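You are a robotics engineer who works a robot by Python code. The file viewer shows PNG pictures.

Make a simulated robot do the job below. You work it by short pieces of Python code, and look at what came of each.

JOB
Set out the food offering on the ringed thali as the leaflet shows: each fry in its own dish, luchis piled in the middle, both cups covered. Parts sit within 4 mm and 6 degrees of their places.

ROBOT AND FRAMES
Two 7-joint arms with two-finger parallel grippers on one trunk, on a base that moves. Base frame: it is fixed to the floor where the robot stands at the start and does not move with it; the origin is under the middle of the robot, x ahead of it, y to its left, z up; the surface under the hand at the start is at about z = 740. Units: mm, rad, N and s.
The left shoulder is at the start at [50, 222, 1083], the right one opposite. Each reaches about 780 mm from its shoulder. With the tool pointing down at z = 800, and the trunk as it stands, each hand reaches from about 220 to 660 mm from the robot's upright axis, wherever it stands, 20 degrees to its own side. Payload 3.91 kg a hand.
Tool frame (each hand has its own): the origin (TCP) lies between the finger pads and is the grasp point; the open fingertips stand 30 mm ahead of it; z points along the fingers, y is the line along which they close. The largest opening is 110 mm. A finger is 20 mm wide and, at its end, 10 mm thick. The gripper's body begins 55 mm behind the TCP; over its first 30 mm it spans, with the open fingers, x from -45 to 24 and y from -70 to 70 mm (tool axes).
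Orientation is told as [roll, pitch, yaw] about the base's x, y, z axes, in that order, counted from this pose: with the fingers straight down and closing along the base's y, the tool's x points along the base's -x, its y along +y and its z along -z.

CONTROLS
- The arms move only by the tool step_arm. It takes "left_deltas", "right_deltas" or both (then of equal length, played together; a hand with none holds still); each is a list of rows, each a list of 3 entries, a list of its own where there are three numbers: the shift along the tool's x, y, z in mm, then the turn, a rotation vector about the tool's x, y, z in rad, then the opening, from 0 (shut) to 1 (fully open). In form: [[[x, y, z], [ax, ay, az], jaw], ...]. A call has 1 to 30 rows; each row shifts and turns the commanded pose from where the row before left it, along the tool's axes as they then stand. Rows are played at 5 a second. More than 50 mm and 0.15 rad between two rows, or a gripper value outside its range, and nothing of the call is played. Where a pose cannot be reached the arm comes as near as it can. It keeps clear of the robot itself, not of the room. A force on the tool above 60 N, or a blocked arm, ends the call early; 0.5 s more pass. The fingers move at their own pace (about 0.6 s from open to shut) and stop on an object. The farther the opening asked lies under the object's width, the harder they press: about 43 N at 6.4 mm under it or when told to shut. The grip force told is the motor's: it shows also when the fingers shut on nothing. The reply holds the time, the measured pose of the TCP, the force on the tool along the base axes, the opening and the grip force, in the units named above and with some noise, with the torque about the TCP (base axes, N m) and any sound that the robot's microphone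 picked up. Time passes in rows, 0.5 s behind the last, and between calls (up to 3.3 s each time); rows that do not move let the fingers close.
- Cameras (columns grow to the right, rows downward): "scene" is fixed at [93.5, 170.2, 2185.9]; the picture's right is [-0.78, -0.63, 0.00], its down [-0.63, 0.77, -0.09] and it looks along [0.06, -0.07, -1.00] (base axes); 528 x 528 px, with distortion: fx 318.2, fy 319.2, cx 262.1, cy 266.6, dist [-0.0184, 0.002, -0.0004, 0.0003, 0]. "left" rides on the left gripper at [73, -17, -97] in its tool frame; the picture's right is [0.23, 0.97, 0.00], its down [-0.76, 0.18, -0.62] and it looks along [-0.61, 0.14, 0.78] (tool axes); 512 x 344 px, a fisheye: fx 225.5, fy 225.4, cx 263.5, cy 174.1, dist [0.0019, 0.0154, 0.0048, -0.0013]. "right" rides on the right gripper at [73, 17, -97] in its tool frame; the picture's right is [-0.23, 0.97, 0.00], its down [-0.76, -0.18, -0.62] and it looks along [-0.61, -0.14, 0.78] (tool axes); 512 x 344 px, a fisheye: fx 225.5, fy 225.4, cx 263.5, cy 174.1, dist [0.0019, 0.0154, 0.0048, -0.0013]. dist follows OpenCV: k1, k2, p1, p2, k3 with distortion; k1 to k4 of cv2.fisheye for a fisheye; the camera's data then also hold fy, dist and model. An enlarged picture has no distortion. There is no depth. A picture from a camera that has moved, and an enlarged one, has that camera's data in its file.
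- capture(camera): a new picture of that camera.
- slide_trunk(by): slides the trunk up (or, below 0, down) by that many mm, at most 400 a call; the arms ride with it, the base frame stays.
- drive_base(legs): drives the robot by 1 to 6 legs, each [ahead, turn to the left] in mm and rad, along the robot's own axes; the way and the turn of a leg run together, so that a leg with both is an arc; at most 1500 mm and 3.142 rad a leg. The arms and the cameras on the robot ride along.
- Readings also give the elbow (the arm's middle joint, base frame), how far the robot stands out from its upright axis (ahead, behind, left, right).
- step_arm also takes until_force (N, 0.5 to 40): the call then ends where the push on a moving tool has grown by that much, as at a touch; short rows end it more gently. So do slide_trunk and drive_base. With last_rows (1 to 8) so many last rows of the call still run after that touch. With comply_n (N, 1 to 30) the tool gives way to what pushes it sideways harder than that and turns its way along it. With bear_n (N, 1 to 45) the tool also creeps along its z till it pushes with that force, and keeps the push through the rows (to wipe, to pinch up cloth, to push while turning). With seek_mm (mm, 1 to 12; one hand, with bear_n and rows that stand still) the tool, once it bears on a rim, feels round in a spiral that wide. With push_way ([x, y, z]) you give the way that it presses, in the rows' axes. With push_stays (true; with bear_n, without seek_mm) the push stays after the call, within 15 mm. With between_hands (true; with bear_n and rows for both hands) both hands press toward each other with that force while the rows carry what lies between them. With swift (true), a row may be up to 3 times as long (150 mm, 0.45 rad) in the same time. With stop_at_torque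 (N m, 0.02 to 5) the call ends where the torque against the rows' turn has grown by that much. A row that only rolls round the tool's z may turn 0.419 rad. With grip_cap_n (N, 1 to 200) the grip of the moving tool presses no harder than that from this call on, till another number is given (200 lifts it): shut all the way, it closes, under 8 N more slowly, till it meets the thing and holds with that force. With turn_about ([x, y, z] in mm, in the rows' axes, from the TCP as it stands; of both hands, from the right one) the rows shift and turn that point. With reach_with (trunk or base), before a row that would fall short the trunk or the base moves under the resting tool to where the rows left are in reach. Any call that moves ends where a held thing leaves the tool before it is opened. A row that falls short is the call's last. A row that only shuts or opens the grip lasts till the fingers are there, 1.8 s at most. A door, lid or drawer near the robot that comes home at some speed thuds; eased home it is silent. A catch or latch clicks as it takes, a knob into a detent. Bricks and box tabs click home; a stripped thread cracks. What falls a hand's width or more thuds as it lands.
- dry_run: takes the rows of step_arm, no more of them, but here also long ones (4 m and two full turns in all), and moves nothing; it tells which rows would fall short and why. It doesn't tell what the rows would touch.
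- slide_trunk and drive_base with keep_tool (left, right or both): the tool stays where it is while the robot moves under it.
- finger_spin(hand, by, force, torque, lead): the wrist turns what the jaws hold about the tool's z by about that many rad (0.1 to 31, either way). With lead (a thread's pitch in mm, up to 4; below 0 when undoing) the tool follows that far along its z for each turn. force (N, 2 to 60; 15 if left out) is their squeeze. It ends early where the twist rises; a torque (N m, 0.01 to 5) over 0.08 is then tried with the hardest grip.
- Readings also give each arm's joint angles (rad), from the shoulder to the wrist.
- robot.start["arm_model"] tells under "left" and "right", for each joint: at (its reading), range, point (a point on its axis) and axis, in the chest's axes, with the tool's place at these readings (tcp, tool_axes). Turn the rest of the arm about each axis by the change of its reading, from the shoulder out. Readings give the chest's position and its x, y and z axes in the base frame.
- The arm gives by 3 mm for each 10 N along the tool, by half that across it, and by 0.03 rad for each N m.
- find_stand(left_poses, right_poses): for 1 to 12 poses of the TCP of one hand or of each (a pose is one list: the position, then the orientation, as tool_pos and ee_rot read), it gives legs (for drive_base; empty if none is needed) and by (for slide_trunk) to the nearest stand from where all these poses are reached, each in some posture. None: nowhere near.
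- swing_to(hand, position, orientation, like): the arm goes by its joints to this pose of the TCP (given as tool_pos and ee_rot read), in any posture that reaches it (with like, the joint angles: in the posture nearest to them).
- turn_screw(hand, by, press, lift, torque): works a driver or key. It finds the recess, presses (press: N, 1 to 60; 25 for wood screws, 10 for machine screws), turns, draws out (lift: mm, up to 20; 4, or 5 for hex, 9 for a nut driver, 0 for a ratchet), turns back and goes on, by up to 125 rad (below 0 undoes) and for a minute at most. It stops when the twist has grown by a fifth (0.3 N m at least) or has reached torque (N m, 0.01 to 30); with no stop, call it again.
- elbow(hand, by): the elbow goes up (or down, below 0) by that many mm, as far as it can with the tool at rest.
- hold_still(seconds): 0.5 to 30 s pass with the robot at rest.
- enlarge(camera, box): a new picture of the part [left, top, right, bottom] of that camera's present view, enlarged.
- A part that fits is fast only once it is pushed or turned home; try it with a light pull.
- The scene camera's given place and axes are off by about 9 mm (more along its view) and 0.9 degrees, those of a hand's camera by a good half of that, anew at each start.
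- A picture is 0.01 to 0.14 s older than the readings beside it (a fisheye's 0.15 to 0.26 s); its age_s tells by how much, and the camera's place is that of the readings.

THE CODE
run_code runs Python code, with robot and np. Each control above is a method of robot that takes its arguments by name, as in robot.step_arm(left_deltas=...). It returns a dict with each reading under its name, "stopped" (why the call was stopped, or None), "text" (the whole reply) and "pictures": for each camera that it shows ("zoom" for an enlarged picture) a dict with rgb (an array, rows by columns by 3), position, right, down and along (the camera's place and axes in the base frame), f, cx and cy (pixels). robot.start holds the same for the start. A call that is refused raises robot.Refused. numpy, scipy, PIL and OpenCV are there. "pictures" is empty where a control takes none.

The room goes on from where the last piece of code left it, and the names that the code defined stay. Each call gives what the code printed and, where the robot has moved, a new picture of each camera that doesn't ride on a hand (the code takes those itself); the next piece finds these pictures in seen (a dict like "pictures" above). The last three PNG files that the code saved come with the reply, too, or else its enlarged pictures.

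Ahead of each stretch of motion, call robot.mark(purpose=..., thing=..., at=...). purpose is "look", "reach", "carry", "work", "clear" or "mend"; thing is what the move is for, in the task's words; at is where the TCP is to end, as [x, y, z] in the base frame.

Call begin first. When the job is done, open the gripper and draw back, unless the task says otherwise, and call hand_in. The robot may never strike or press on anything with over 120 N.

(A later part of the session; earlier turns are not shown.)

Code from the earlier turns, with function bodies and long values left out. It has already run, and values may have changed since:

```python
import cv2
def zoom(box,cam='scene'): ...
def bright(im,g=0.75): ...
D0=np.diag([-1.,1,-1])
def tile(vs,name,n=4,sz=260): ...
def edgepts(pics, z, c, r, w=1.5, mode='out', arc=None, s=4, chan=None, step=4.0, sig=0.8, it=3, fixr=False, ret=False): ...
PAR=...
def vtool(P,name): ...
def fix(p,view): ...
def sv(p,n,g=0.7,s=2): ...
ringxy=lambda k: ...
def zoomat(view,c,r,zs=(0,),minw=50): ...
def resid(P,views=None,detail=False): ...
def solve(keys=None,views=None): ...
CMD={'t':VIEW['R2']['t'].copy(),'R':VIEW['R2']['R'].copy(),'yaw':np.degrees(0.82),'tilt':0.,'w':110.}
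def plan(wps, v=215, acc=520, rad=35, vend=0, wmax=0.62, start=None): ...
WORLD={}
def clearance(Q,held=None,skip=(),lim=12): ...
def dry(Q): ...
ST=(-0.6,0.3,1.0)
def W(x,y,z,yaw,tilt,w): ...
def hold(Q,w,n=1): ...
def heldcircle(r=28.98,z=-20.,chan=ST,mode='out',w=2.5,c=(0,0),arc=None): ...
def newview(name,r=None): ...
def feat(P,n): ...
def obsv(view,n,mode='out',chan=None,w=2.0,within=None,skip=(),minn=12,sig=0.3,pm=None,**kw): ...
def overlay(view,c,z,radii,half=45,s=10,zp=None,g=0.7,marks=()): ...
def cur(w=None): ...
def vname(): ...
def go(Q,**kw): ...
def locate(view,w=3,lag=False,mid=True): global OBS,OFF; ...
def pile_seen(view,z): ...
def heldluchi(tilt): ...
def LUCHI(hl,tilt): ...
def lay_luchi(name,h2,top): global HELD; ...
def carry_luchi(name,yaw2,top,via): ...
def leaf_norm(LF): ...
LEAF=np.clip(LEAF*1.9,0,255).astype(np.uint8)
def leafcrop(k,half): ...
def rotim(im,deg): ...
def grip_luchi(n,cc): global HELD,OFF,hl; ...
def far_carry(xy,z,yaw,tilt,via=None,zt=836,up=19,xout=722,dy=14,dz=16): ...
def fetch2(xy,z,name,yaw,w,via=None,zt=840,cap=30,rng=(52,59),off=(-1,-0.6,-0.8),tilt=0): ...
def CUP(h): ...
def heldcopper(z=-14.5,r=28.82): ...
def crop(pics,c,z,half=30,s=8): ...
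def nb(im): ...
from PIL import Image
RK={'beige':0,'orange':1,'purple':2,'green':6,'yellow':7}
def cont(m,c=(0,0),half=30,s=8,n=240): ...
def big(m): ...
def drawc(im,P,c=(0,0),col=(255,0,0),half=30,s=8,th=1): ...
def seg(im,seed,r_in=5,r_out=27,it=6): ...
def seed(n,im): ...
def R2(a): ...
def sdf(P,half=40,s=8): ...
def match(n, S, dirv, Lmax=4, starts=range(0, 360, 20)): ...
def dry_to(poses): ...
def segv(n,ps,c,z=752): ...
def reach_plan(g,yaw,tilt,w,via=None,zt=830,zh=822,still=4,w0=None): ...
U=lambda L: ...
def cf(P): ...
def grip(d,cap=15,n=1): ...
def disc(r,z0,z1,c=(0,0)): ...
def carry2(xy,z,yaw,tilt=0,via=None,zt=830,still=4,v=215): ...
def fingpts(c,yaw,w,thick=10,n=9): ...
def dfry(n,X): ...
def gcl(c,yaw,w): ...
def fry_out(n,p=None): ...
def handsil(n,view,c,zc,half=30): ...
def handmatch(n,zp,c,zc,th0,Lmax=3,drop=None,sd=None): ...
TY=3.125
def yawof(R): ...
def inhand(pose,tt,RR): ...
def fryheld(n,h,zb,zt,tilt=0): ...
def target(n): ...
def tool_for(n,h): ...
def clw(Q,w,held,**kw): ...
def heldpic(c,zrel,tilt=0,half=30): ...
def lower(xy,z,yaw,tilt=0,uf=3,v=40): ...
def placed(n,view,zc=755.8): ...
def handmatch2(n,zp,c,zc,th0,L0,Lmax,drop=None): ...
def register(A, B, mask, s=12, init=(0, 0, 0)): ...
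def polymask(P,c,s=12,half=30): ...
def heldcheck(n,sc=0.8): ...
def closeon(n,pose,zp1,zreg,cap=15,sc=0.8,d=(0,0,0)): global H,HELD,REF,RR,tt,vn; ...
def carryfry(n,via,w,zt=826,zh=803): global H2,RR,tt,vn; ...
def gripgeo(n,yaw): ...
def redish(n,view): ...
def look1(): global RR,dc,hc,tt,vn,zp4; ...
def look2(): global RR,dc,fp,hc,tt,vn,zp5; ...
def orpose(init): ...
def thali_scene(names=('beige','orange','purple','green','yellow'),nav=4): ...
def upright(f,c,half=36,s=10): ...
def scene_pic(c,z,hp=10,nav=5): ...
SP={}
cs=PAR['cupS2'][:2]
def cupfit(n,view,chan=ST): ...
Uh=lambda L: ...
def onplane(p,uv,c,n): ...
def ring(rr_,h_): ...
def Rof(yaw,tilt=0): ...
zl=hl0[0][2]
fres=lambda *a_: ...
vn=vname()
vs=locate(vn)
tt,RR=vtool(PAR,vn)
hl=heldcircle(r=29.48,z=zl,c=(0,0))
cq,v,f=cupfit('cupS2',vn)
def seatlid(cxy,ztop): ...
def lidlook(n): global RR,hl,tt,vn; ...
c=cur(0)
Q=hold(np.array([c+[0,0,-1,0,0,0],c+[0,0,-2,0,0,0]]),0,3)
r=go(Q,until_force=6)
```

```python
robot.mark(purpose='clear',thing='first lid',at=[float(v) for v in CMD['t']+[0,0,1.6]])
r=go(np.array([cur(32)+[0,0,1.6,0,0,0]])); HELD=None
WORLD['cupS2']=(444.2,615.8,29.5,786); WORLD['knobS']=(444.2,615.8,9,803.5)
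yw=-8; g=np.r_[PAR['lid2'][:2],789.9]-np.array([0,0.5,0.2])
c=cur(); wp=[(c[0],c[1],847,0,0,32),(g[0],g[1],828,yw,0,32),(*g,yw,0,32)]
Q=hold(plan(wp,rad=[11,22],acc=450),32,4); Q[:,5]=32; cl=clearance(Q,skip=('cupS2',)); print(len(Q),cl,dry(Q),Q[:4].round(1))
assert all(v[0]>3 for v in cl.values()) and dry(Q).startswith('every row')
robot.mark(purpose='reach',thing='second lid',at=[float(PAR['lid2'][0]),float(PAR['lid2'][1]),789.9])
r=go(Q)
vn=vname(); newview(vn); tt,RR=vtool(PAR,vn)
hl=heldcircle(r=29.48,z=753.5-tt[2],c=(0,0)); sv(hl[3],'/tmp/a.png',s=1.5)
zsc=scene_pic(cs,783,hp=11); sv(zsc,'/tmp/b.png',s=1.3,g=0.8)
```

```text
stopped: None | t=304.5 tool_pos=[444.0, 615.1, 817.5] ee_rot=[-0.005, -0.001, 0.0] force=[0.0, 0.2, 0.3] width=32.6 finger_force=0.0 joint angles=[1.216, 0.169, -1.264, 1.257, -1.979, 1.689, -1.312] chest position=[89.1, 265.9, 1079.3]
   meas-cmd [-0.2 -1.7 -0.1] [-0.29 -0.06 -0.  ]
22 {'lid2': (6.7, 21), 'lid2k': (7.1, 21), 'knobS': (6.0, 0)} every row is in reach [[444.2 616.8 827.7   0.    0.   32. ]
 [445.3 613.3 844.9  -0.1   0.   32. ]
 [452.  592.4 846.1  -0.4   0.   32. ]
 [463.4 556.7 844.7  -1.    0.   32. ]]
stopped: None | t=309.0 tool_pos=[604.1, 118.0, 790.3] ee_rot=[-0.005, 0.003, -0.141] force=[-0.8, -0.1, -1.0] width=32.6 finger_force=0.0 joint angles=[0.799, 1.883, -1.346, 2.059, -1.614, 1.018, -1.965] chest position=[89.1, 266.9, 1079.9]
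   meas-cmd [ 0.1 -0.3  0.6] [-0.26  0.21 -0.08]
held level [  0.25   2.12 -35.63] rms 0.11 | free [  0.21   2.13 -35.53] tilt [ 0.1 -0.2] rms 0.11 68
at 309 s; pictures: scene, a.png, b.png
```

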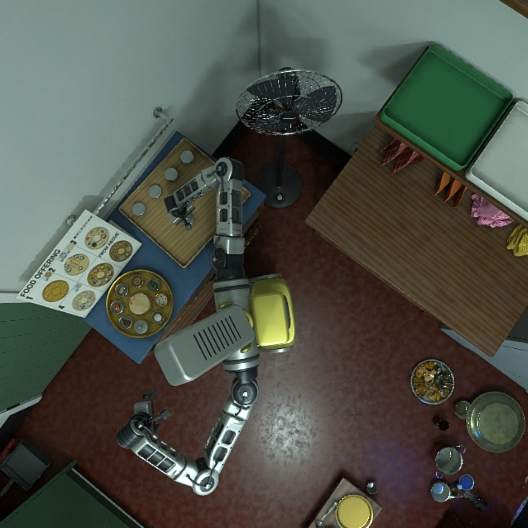

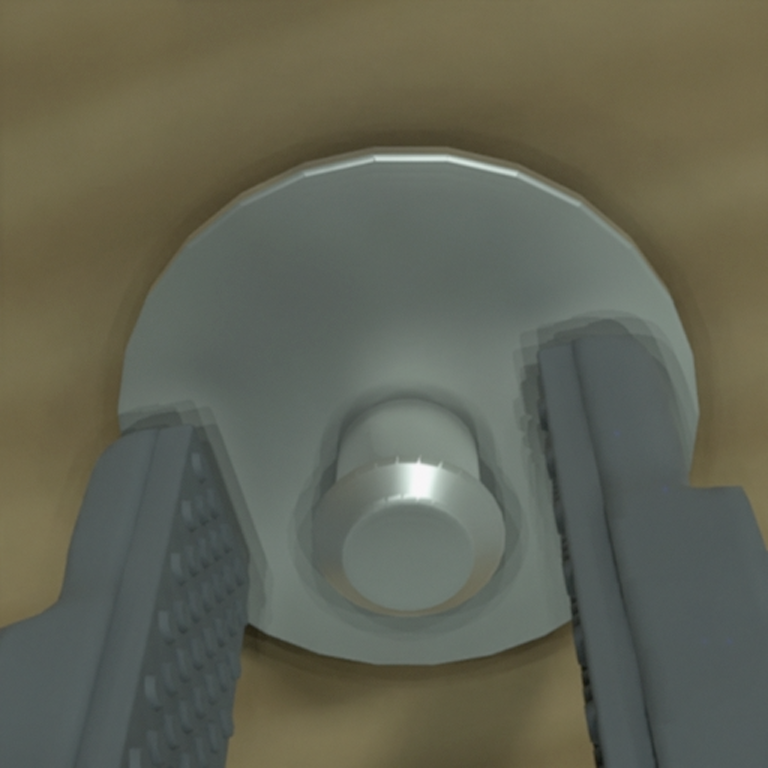

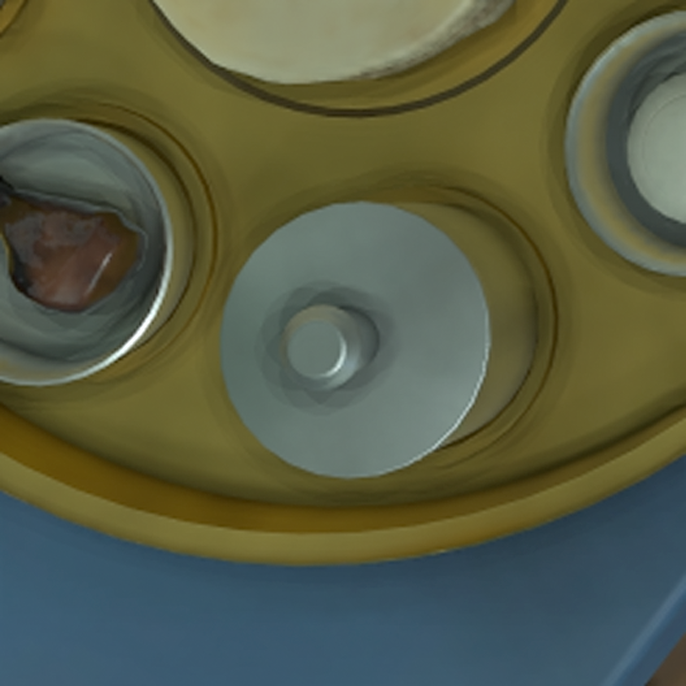

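```python
d=RR@D0@np.array([0.1,2.3,0]); c=cur(32); c[:3]+=d; q1=c.copy(); q1[5]=0
r=go(np.array([c,q1,q1]),grip_cap_n=40); assert 13<r['right_width']<18
vn=vname(); newview(vn); tt,RR=vtool(PAR,vn)
hl0=heldcircle(r=29.48,z=-35.6,c=(0,0)); zl=hl0[0][2]; assert np.abs(hl0[1][3:]).max()<0.04
HELD=np.vstack([disc(29.5,-zl-2,-zl+2),disc(26,-zl+2,-zl+6),disc(23,-zl+6,-zl+8.8)]); WORLD.pop('lid2'); WORLD.pop('lid2k')
cc=PAR['cupC2'][:2]; xy=cc-R2(-8)@hl0[0][:2]-[0.2,0.0]; c=cur()
wp=[(c[0],c[1],832,-8,0,0),(xy[0],xy[1],842,-8,0,0),(xy[0],xy[1],831.5,-8,0,0)]
Q=hold(plan(wp,rad=[26,10],v=175,acc=220),0,4); cl=clw(Q,16,HELD); print(len(Q),cl,dry(Q))
assert all(v[0]>2.5 for v in cl.values()) and dry(Q).startswith('every row')
robot.mark(purpose='carry',thing='second lid',at=[float(cc[0]),float(cc[1]),818.0])
r=go(Q); assert r['stopped'] is None
vn=vname(); vs=locate(vn); tt,RR=vtool(PAR,vn); print(tt,yawof(RR))
hl=heldcircle(r=29.48,z=zl,c=(0,0)); print('lid',tt[:2]+R2(yawof(RR))@hl[0][:2],'cup',cc)
im=overlay(vn,cc,PAR['cupC2'][2],(28.82,),half=40,s=9); Image.fromarray(im).save('/tmp/b.png'); sv(zoomat(vn,(*cc,780),42),'/tmp/a.png',s=1.5)
```

```text
stopped: None | t=309.9 tool_pos=[604.3, 119.2, 789.5] ee_rot=[-0.005, 0.003, -0.139] force=[-0.1, -0.6, 0.5] width=15.5 finger_force=43.0 joint angles=[0.801, 1.878, -1.34, 2.061, -1.616, 1.023, -1.96] chest position=[89.0, 266.9, 1079.9]
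   meas-cmd [-0.1 -1.4 -0.2] [-0.26  0.21  0.04]
held level [  0.29  -0.43 -35.55] rms 0.1 | free [  0.33  -0.41 -35.62] tilt [0.1 0.6] rms 0.08 67
22 {'cupC2': (5.6, 17), 'floor': (2.7, 0)} every row is in reach
stopped: None | t=314.4 tool_pos=[451.3, 470.7, 831.1] ee_rot=[0.002, -0.002, -0.14] force=[0.4, -0.4, -0.1] width=15.4 finger_force=42.7 joint angles=[1.145, 0.648, -1.262, 1.941, -1.874, 1.728, -0.963] chest position=[89.1, 266.9, 1080.3]
   meas-cmd [-0.5 -0.7 -0.4] [ 0.1  -0.13 -0.02]
[('mid', 0.13), ('dish_4', 0.23)]
OFF [-0.5 -0.8 -0.4] [ 0.08 -0.15 -0.06]
[451.35 470.61 831.1 ] -8.05699067276332
held level [  0.19  -0.43 -35.45] rms 0.11 | free [  0.24  -0.41 -35.55] tilt [0.  0.5] rms 0.1 66
lid [451.48 470.15] cup [452.28 470.94]
at 314 s; pictures: scene, b.png, a.png
```

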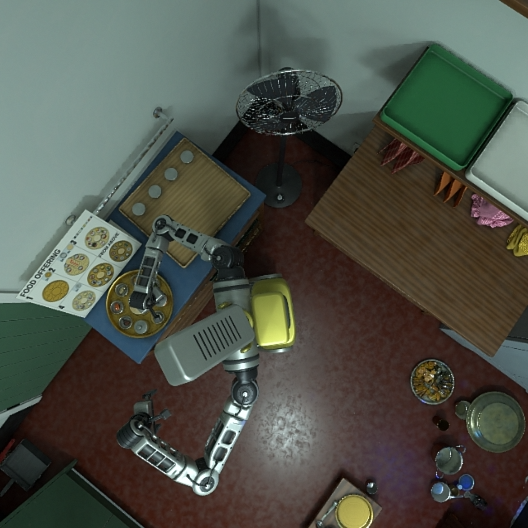

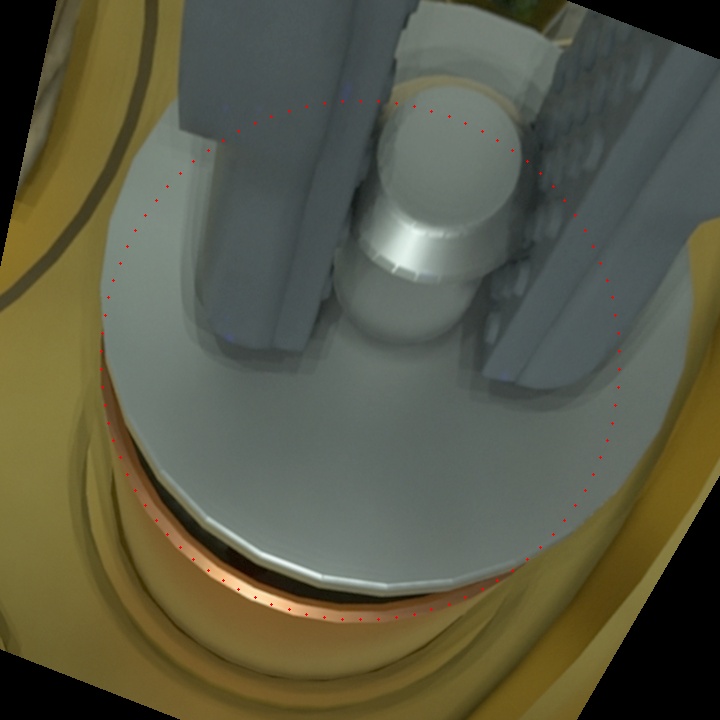

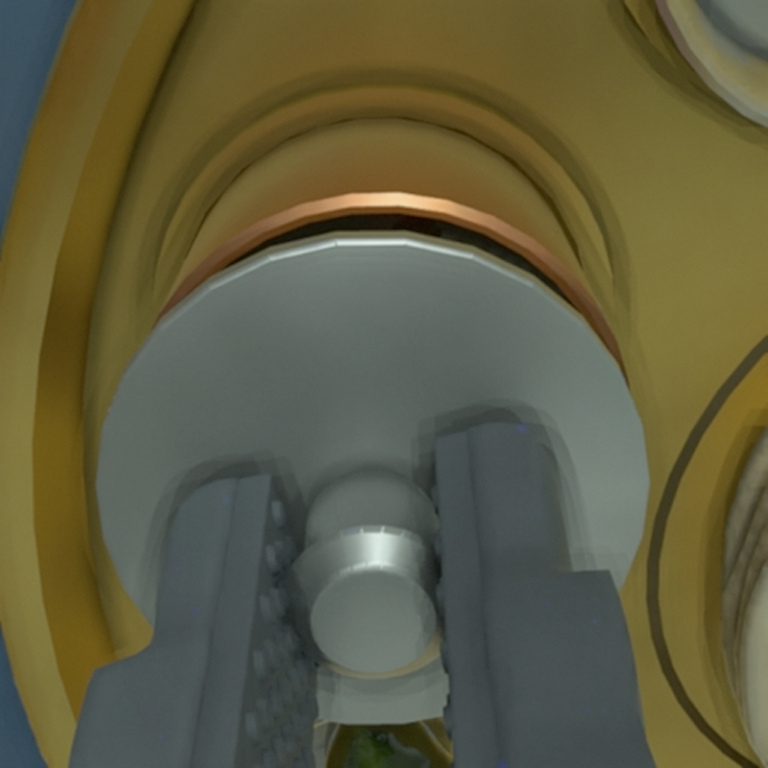

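```python
r=seatlid(cc+[-0.2,0],779.1); lidlook('cupC2')
```

```text
move [  0.6    0.79 -15.15]
stopped: stopped in row 5 (right hand): the force on the tool changed by as much as was asked; the commanded pose now lies on the row's line, as far along as the tool got | t=316.0 tool_pos=[451.6, 472.0, 818.2] ee_rot=[0.002, -0.002, -0.14] force=[-1.1, -0.6, 1.6] width=15.4 finger_force=43.5 joint angles=[1.124, 0.648, -1.278, 1.925, -1.901, 1.702, -0.977] chest position=[89.0, 266.8, 1080.2]
   meas-cmd [-0.9 -0.2  1.8] [ 0.1  -0.13 -0.02]
RESYNC
mean force None [0.0, 0.02, 0.01] []
[('mid', 0.14), ('dish_4', 0.26)]
OFF [ 0.51  0.04 -0.38] [ 0.03 -0.06 -0.06]
[452.58 471.18 817.96]
held level [  0.24  -0.43 -35.68] rms 0.09 | free [  0.24  -0.4  -35.66] tilt [0.2 0.4] rms 0.08 66
lid [452.75 470.72] edge z 782.29 cup [452.28 470.94 780.63  28.82]
at 316 s; pictures: scene, a.png
```

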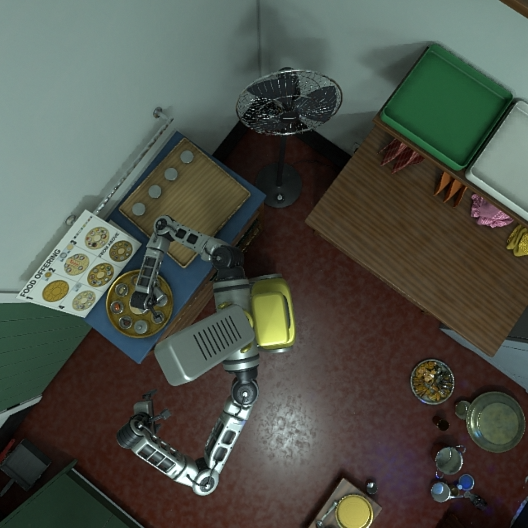

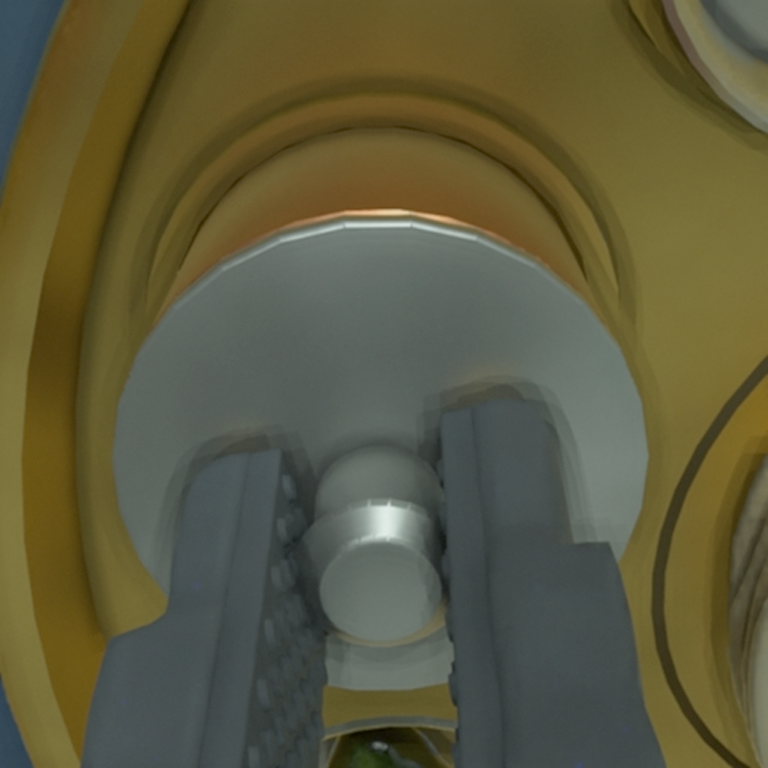

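```python
robot.mark(purpose='clear',thing='second lid',at=[540.0,270.0,910.0])
r=go(np.array([cur(34)])); HELD=None
WORLD['cupC2']=(452.5,470.8,29.5,786); WORLD['knobC']=(452.5,470.8,9,803.5)
c=cur(); wp=[(c[0],c[1],872,c[3],0,34),(540,270,910,-12,0,110)]
Q=plan(wp,rad=[26],acc=450); Q[:,5]=110; Q[:3,5]=34; Q=hold(Q,110,1); cl=clearance(Q,skip=('cupC2',)); print(len(Q),cl,dry(Q),Q[:4].round(1))
assert all(v[0]>3 for v in cl.values()) and dry(Q).startswith('every row')
r=go(Q)
zs=[zoom([95,262,183,350]) for i in range(4)]; q=dict(zs[0]); q['rgb']=np.mean([k['rgb'] for k in zs],0).astype(np.uint8); q=fix(q,'S')
c=PAR['th'][:2]; im=rotim(bright(crop([q],c,760,half=160,s=3),0.8),-TY)
L3=cv2.resize(LEAF,im.shape[1::-1],interpolation=cv2.INTER_AREA); Image.fromarray(np.hstack([im,bright(L3,0.8)])).save('/tmp/a.png')
```

```text
stopped: None | t=316.6 tool_pos=[451.5, 472.0, 818.1] ee_rot=[0.002, -0.002, -0.14] force=[-0.2, -0.2, -0.2] width=34.1 finger_force=0.0 joint angles=[1.124, 0.648, -1.278, 1.925, -1.901, 1.702, -0.977] chest position=[89.1, 266.9, 1080.3]
   meas-cmd [-0.6  0.9 -0.2] [ 0.11 -0.02  0.  ]
11 {'knobC': (7.7, 0)} every row is in reach [[452.1 471.1 828.3  -8.    0.1  34. ]
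 [452.3 470.6 853.5  -8.    0.   34. ]
 [457.6 458.5 872.5  -8.3   0.   34. ]
 [470.4 429.1 879.9  -8.9   0.  110. ]]
stopped: None | t=319.0 tool_pos=[540.2, 270.7, 908.2] ee_rot=[0.0, 0.003, -0.211] force=[0.7, -0.3, 0.5] width=110.1 finger_force=0.2 joint angles=[1.178, 1.477, -1.08, 2.272, -1.531, 1.669, -1.325] chest position=[87.9, 266.1, 1078.4]
   meas-cmd [ 0.2  0.7 -1.8] [ 0.04  0.17 -0.09]
at 319 s; pictures: scene, a.png
```

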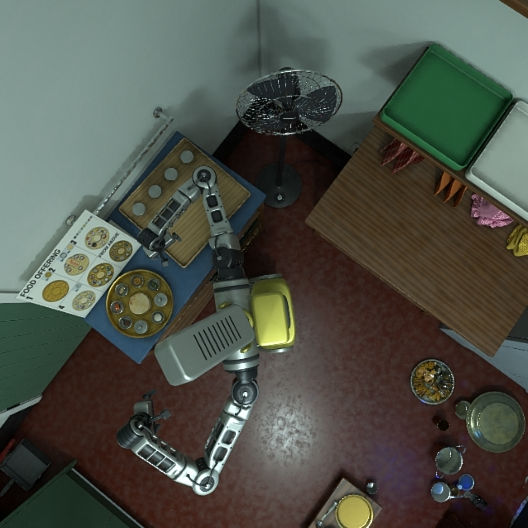

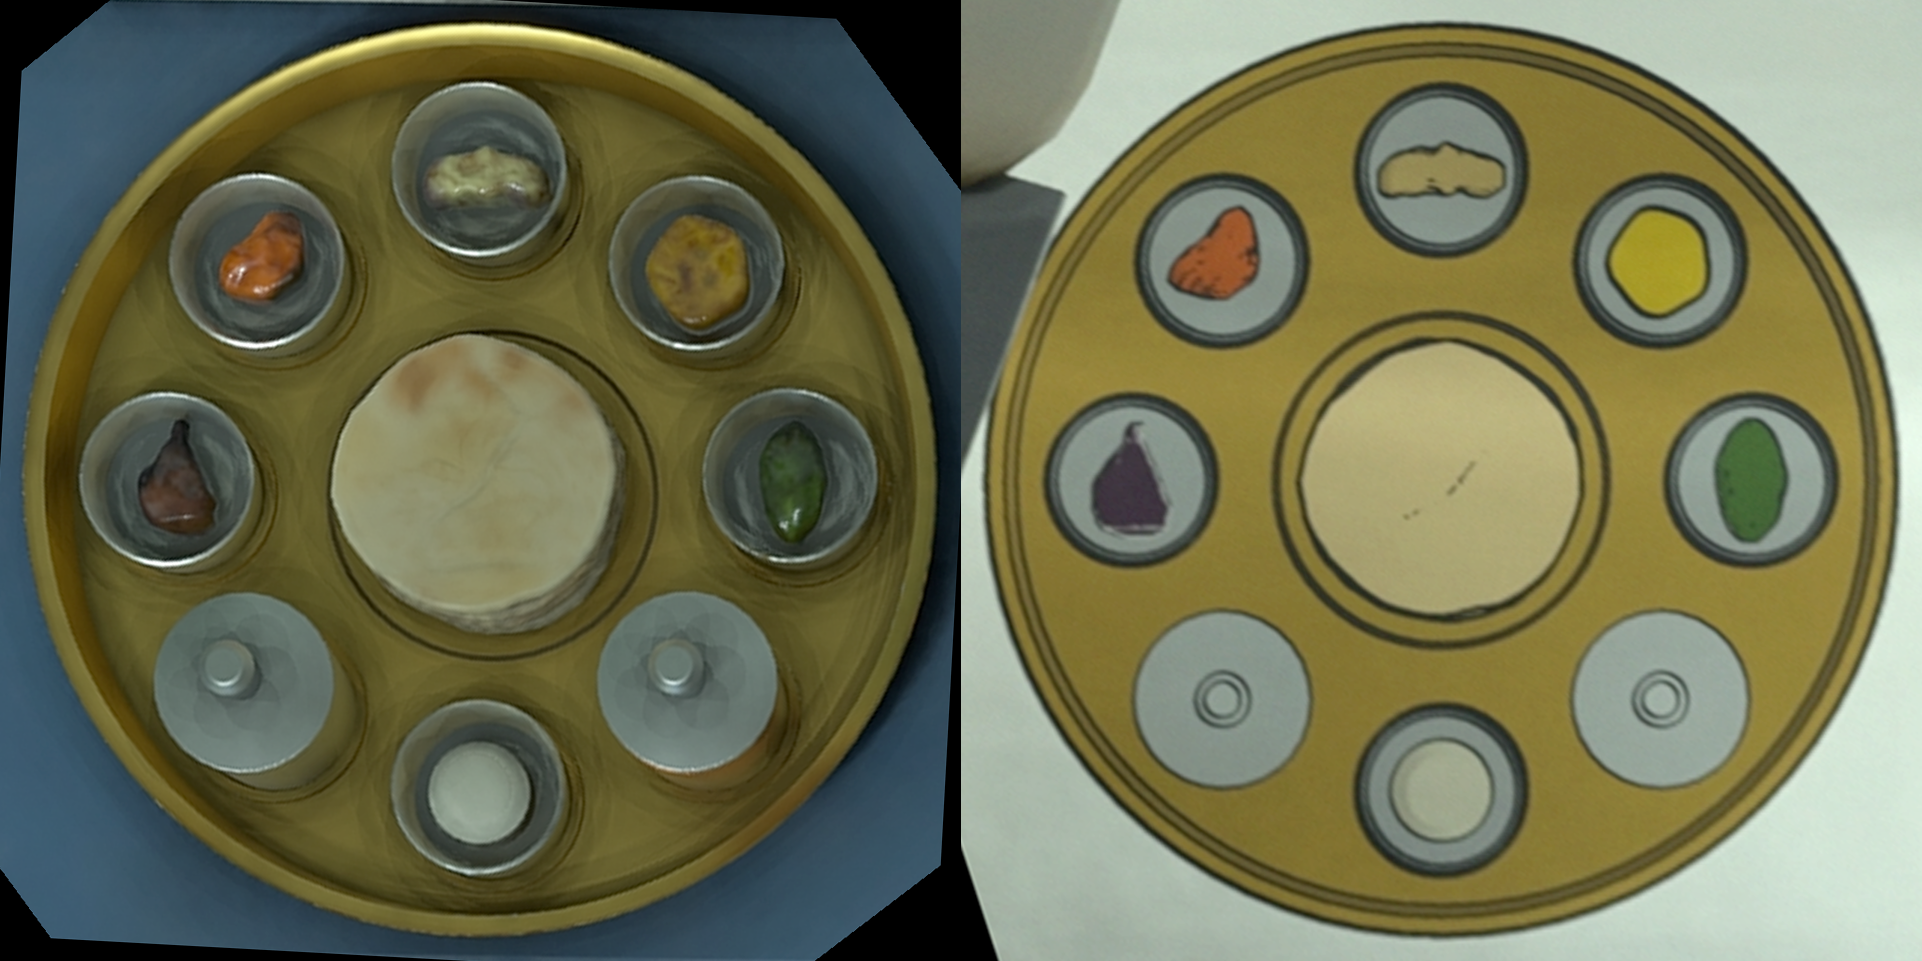

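```python
for k in (0,1,2,4,6,7):
    n='dish_%d'%k; SP[k]=scene_pic(ringxy(k),758,nav=4); c_,r_=feat(PAR,n)
    q,P,v=edgepts([SP[k]],c_[2],PAR[n],r_,w=3,mode='out',chan=ST,it=4); print(n,'off',np.linalg.norm(q[:2]-ringxy(k)).round(1))
vs=[]
for k in (3,5):
    p_=scene_pic(ringxy(k),785,nav=4); q,P,v=edgepts([p_],782.1,ringxy(k),29.5,w=3,mode='out',chan=ST,it=4); print('lid',k,q.round(2),'off',np.linalg.norm(q[:2]-ringxy(k)).round(1)); vs.append(v)
vn=vname(); newview(vn); 
for n in ('dish_6','dish_7','dish_2','dish_1','dish_0'):
    try: obsv(vn,n,chan=ST,w=4,it=4,minn=30)
    except Exception as e: print(n,'not in view')
solve(['v_'+vn],[vn]); print(resid(PAR,[vn],True))
row1=[];row2=[]
for n,k in RK.items():
    c=ringxy(k); row1.append(drawc(np.clip(crop([SP[k]],c,756).astype(float)*1.7,0,255).astype(np.uint8),fry_out(n,np.r_[TY,c]),c,(0,0,255)))
    try: z_=fix(zoomat(vn,(*c,756),36,minw=20),vn); row2.append(drawc(nb(crop([z_],c,756)).copy(),fry_out(n,np.r_[TY,c]),c,(0,0,255)))
    except Exception: row2.append(np.zeros((481,481,3),np.uint8))
tile(row1+row2,'/tmp/a.png',n=5,sz=384); tile(vs,'/tmp/b.png',n=2,sz=400)
```

```text
dish_0 off 0.5
dish_1 off 1.2
dish_2 off 0.7
dish_4 off 0.5
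dish_6 off 0.9
dish_7 off 1.6
lid 3 [443.98 615.85  29.43  90.  ] off 1.0
lid 5 [452.21 470.61  29.44  90.  ] off 0.4
[('R107', 'dish_6', 0.4), ('R107', 'dish_7', 0.26), ('R107', 'dish_0', 0.34)]
at 319 s; pictures: a.png, b.png
```

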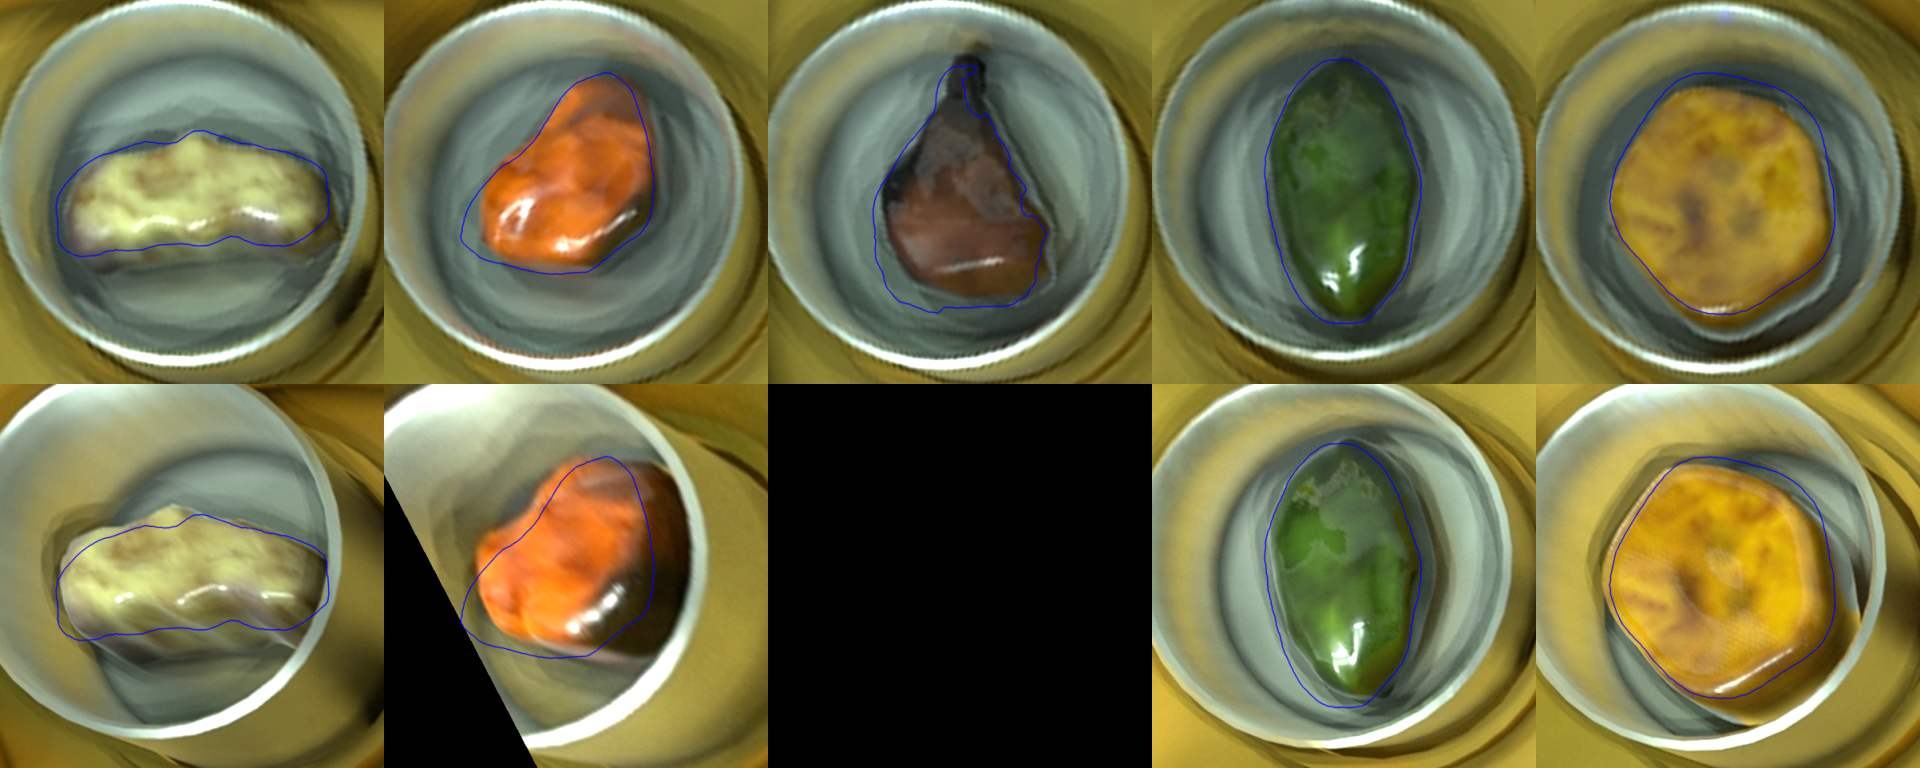

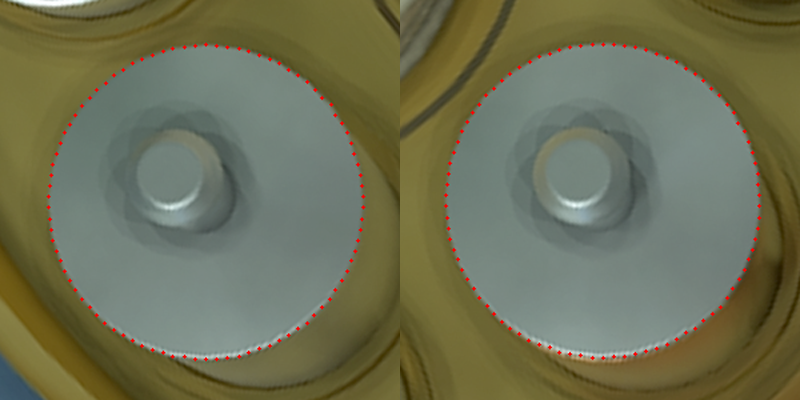

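Request:
hand_in()

```text
Handed in.
```

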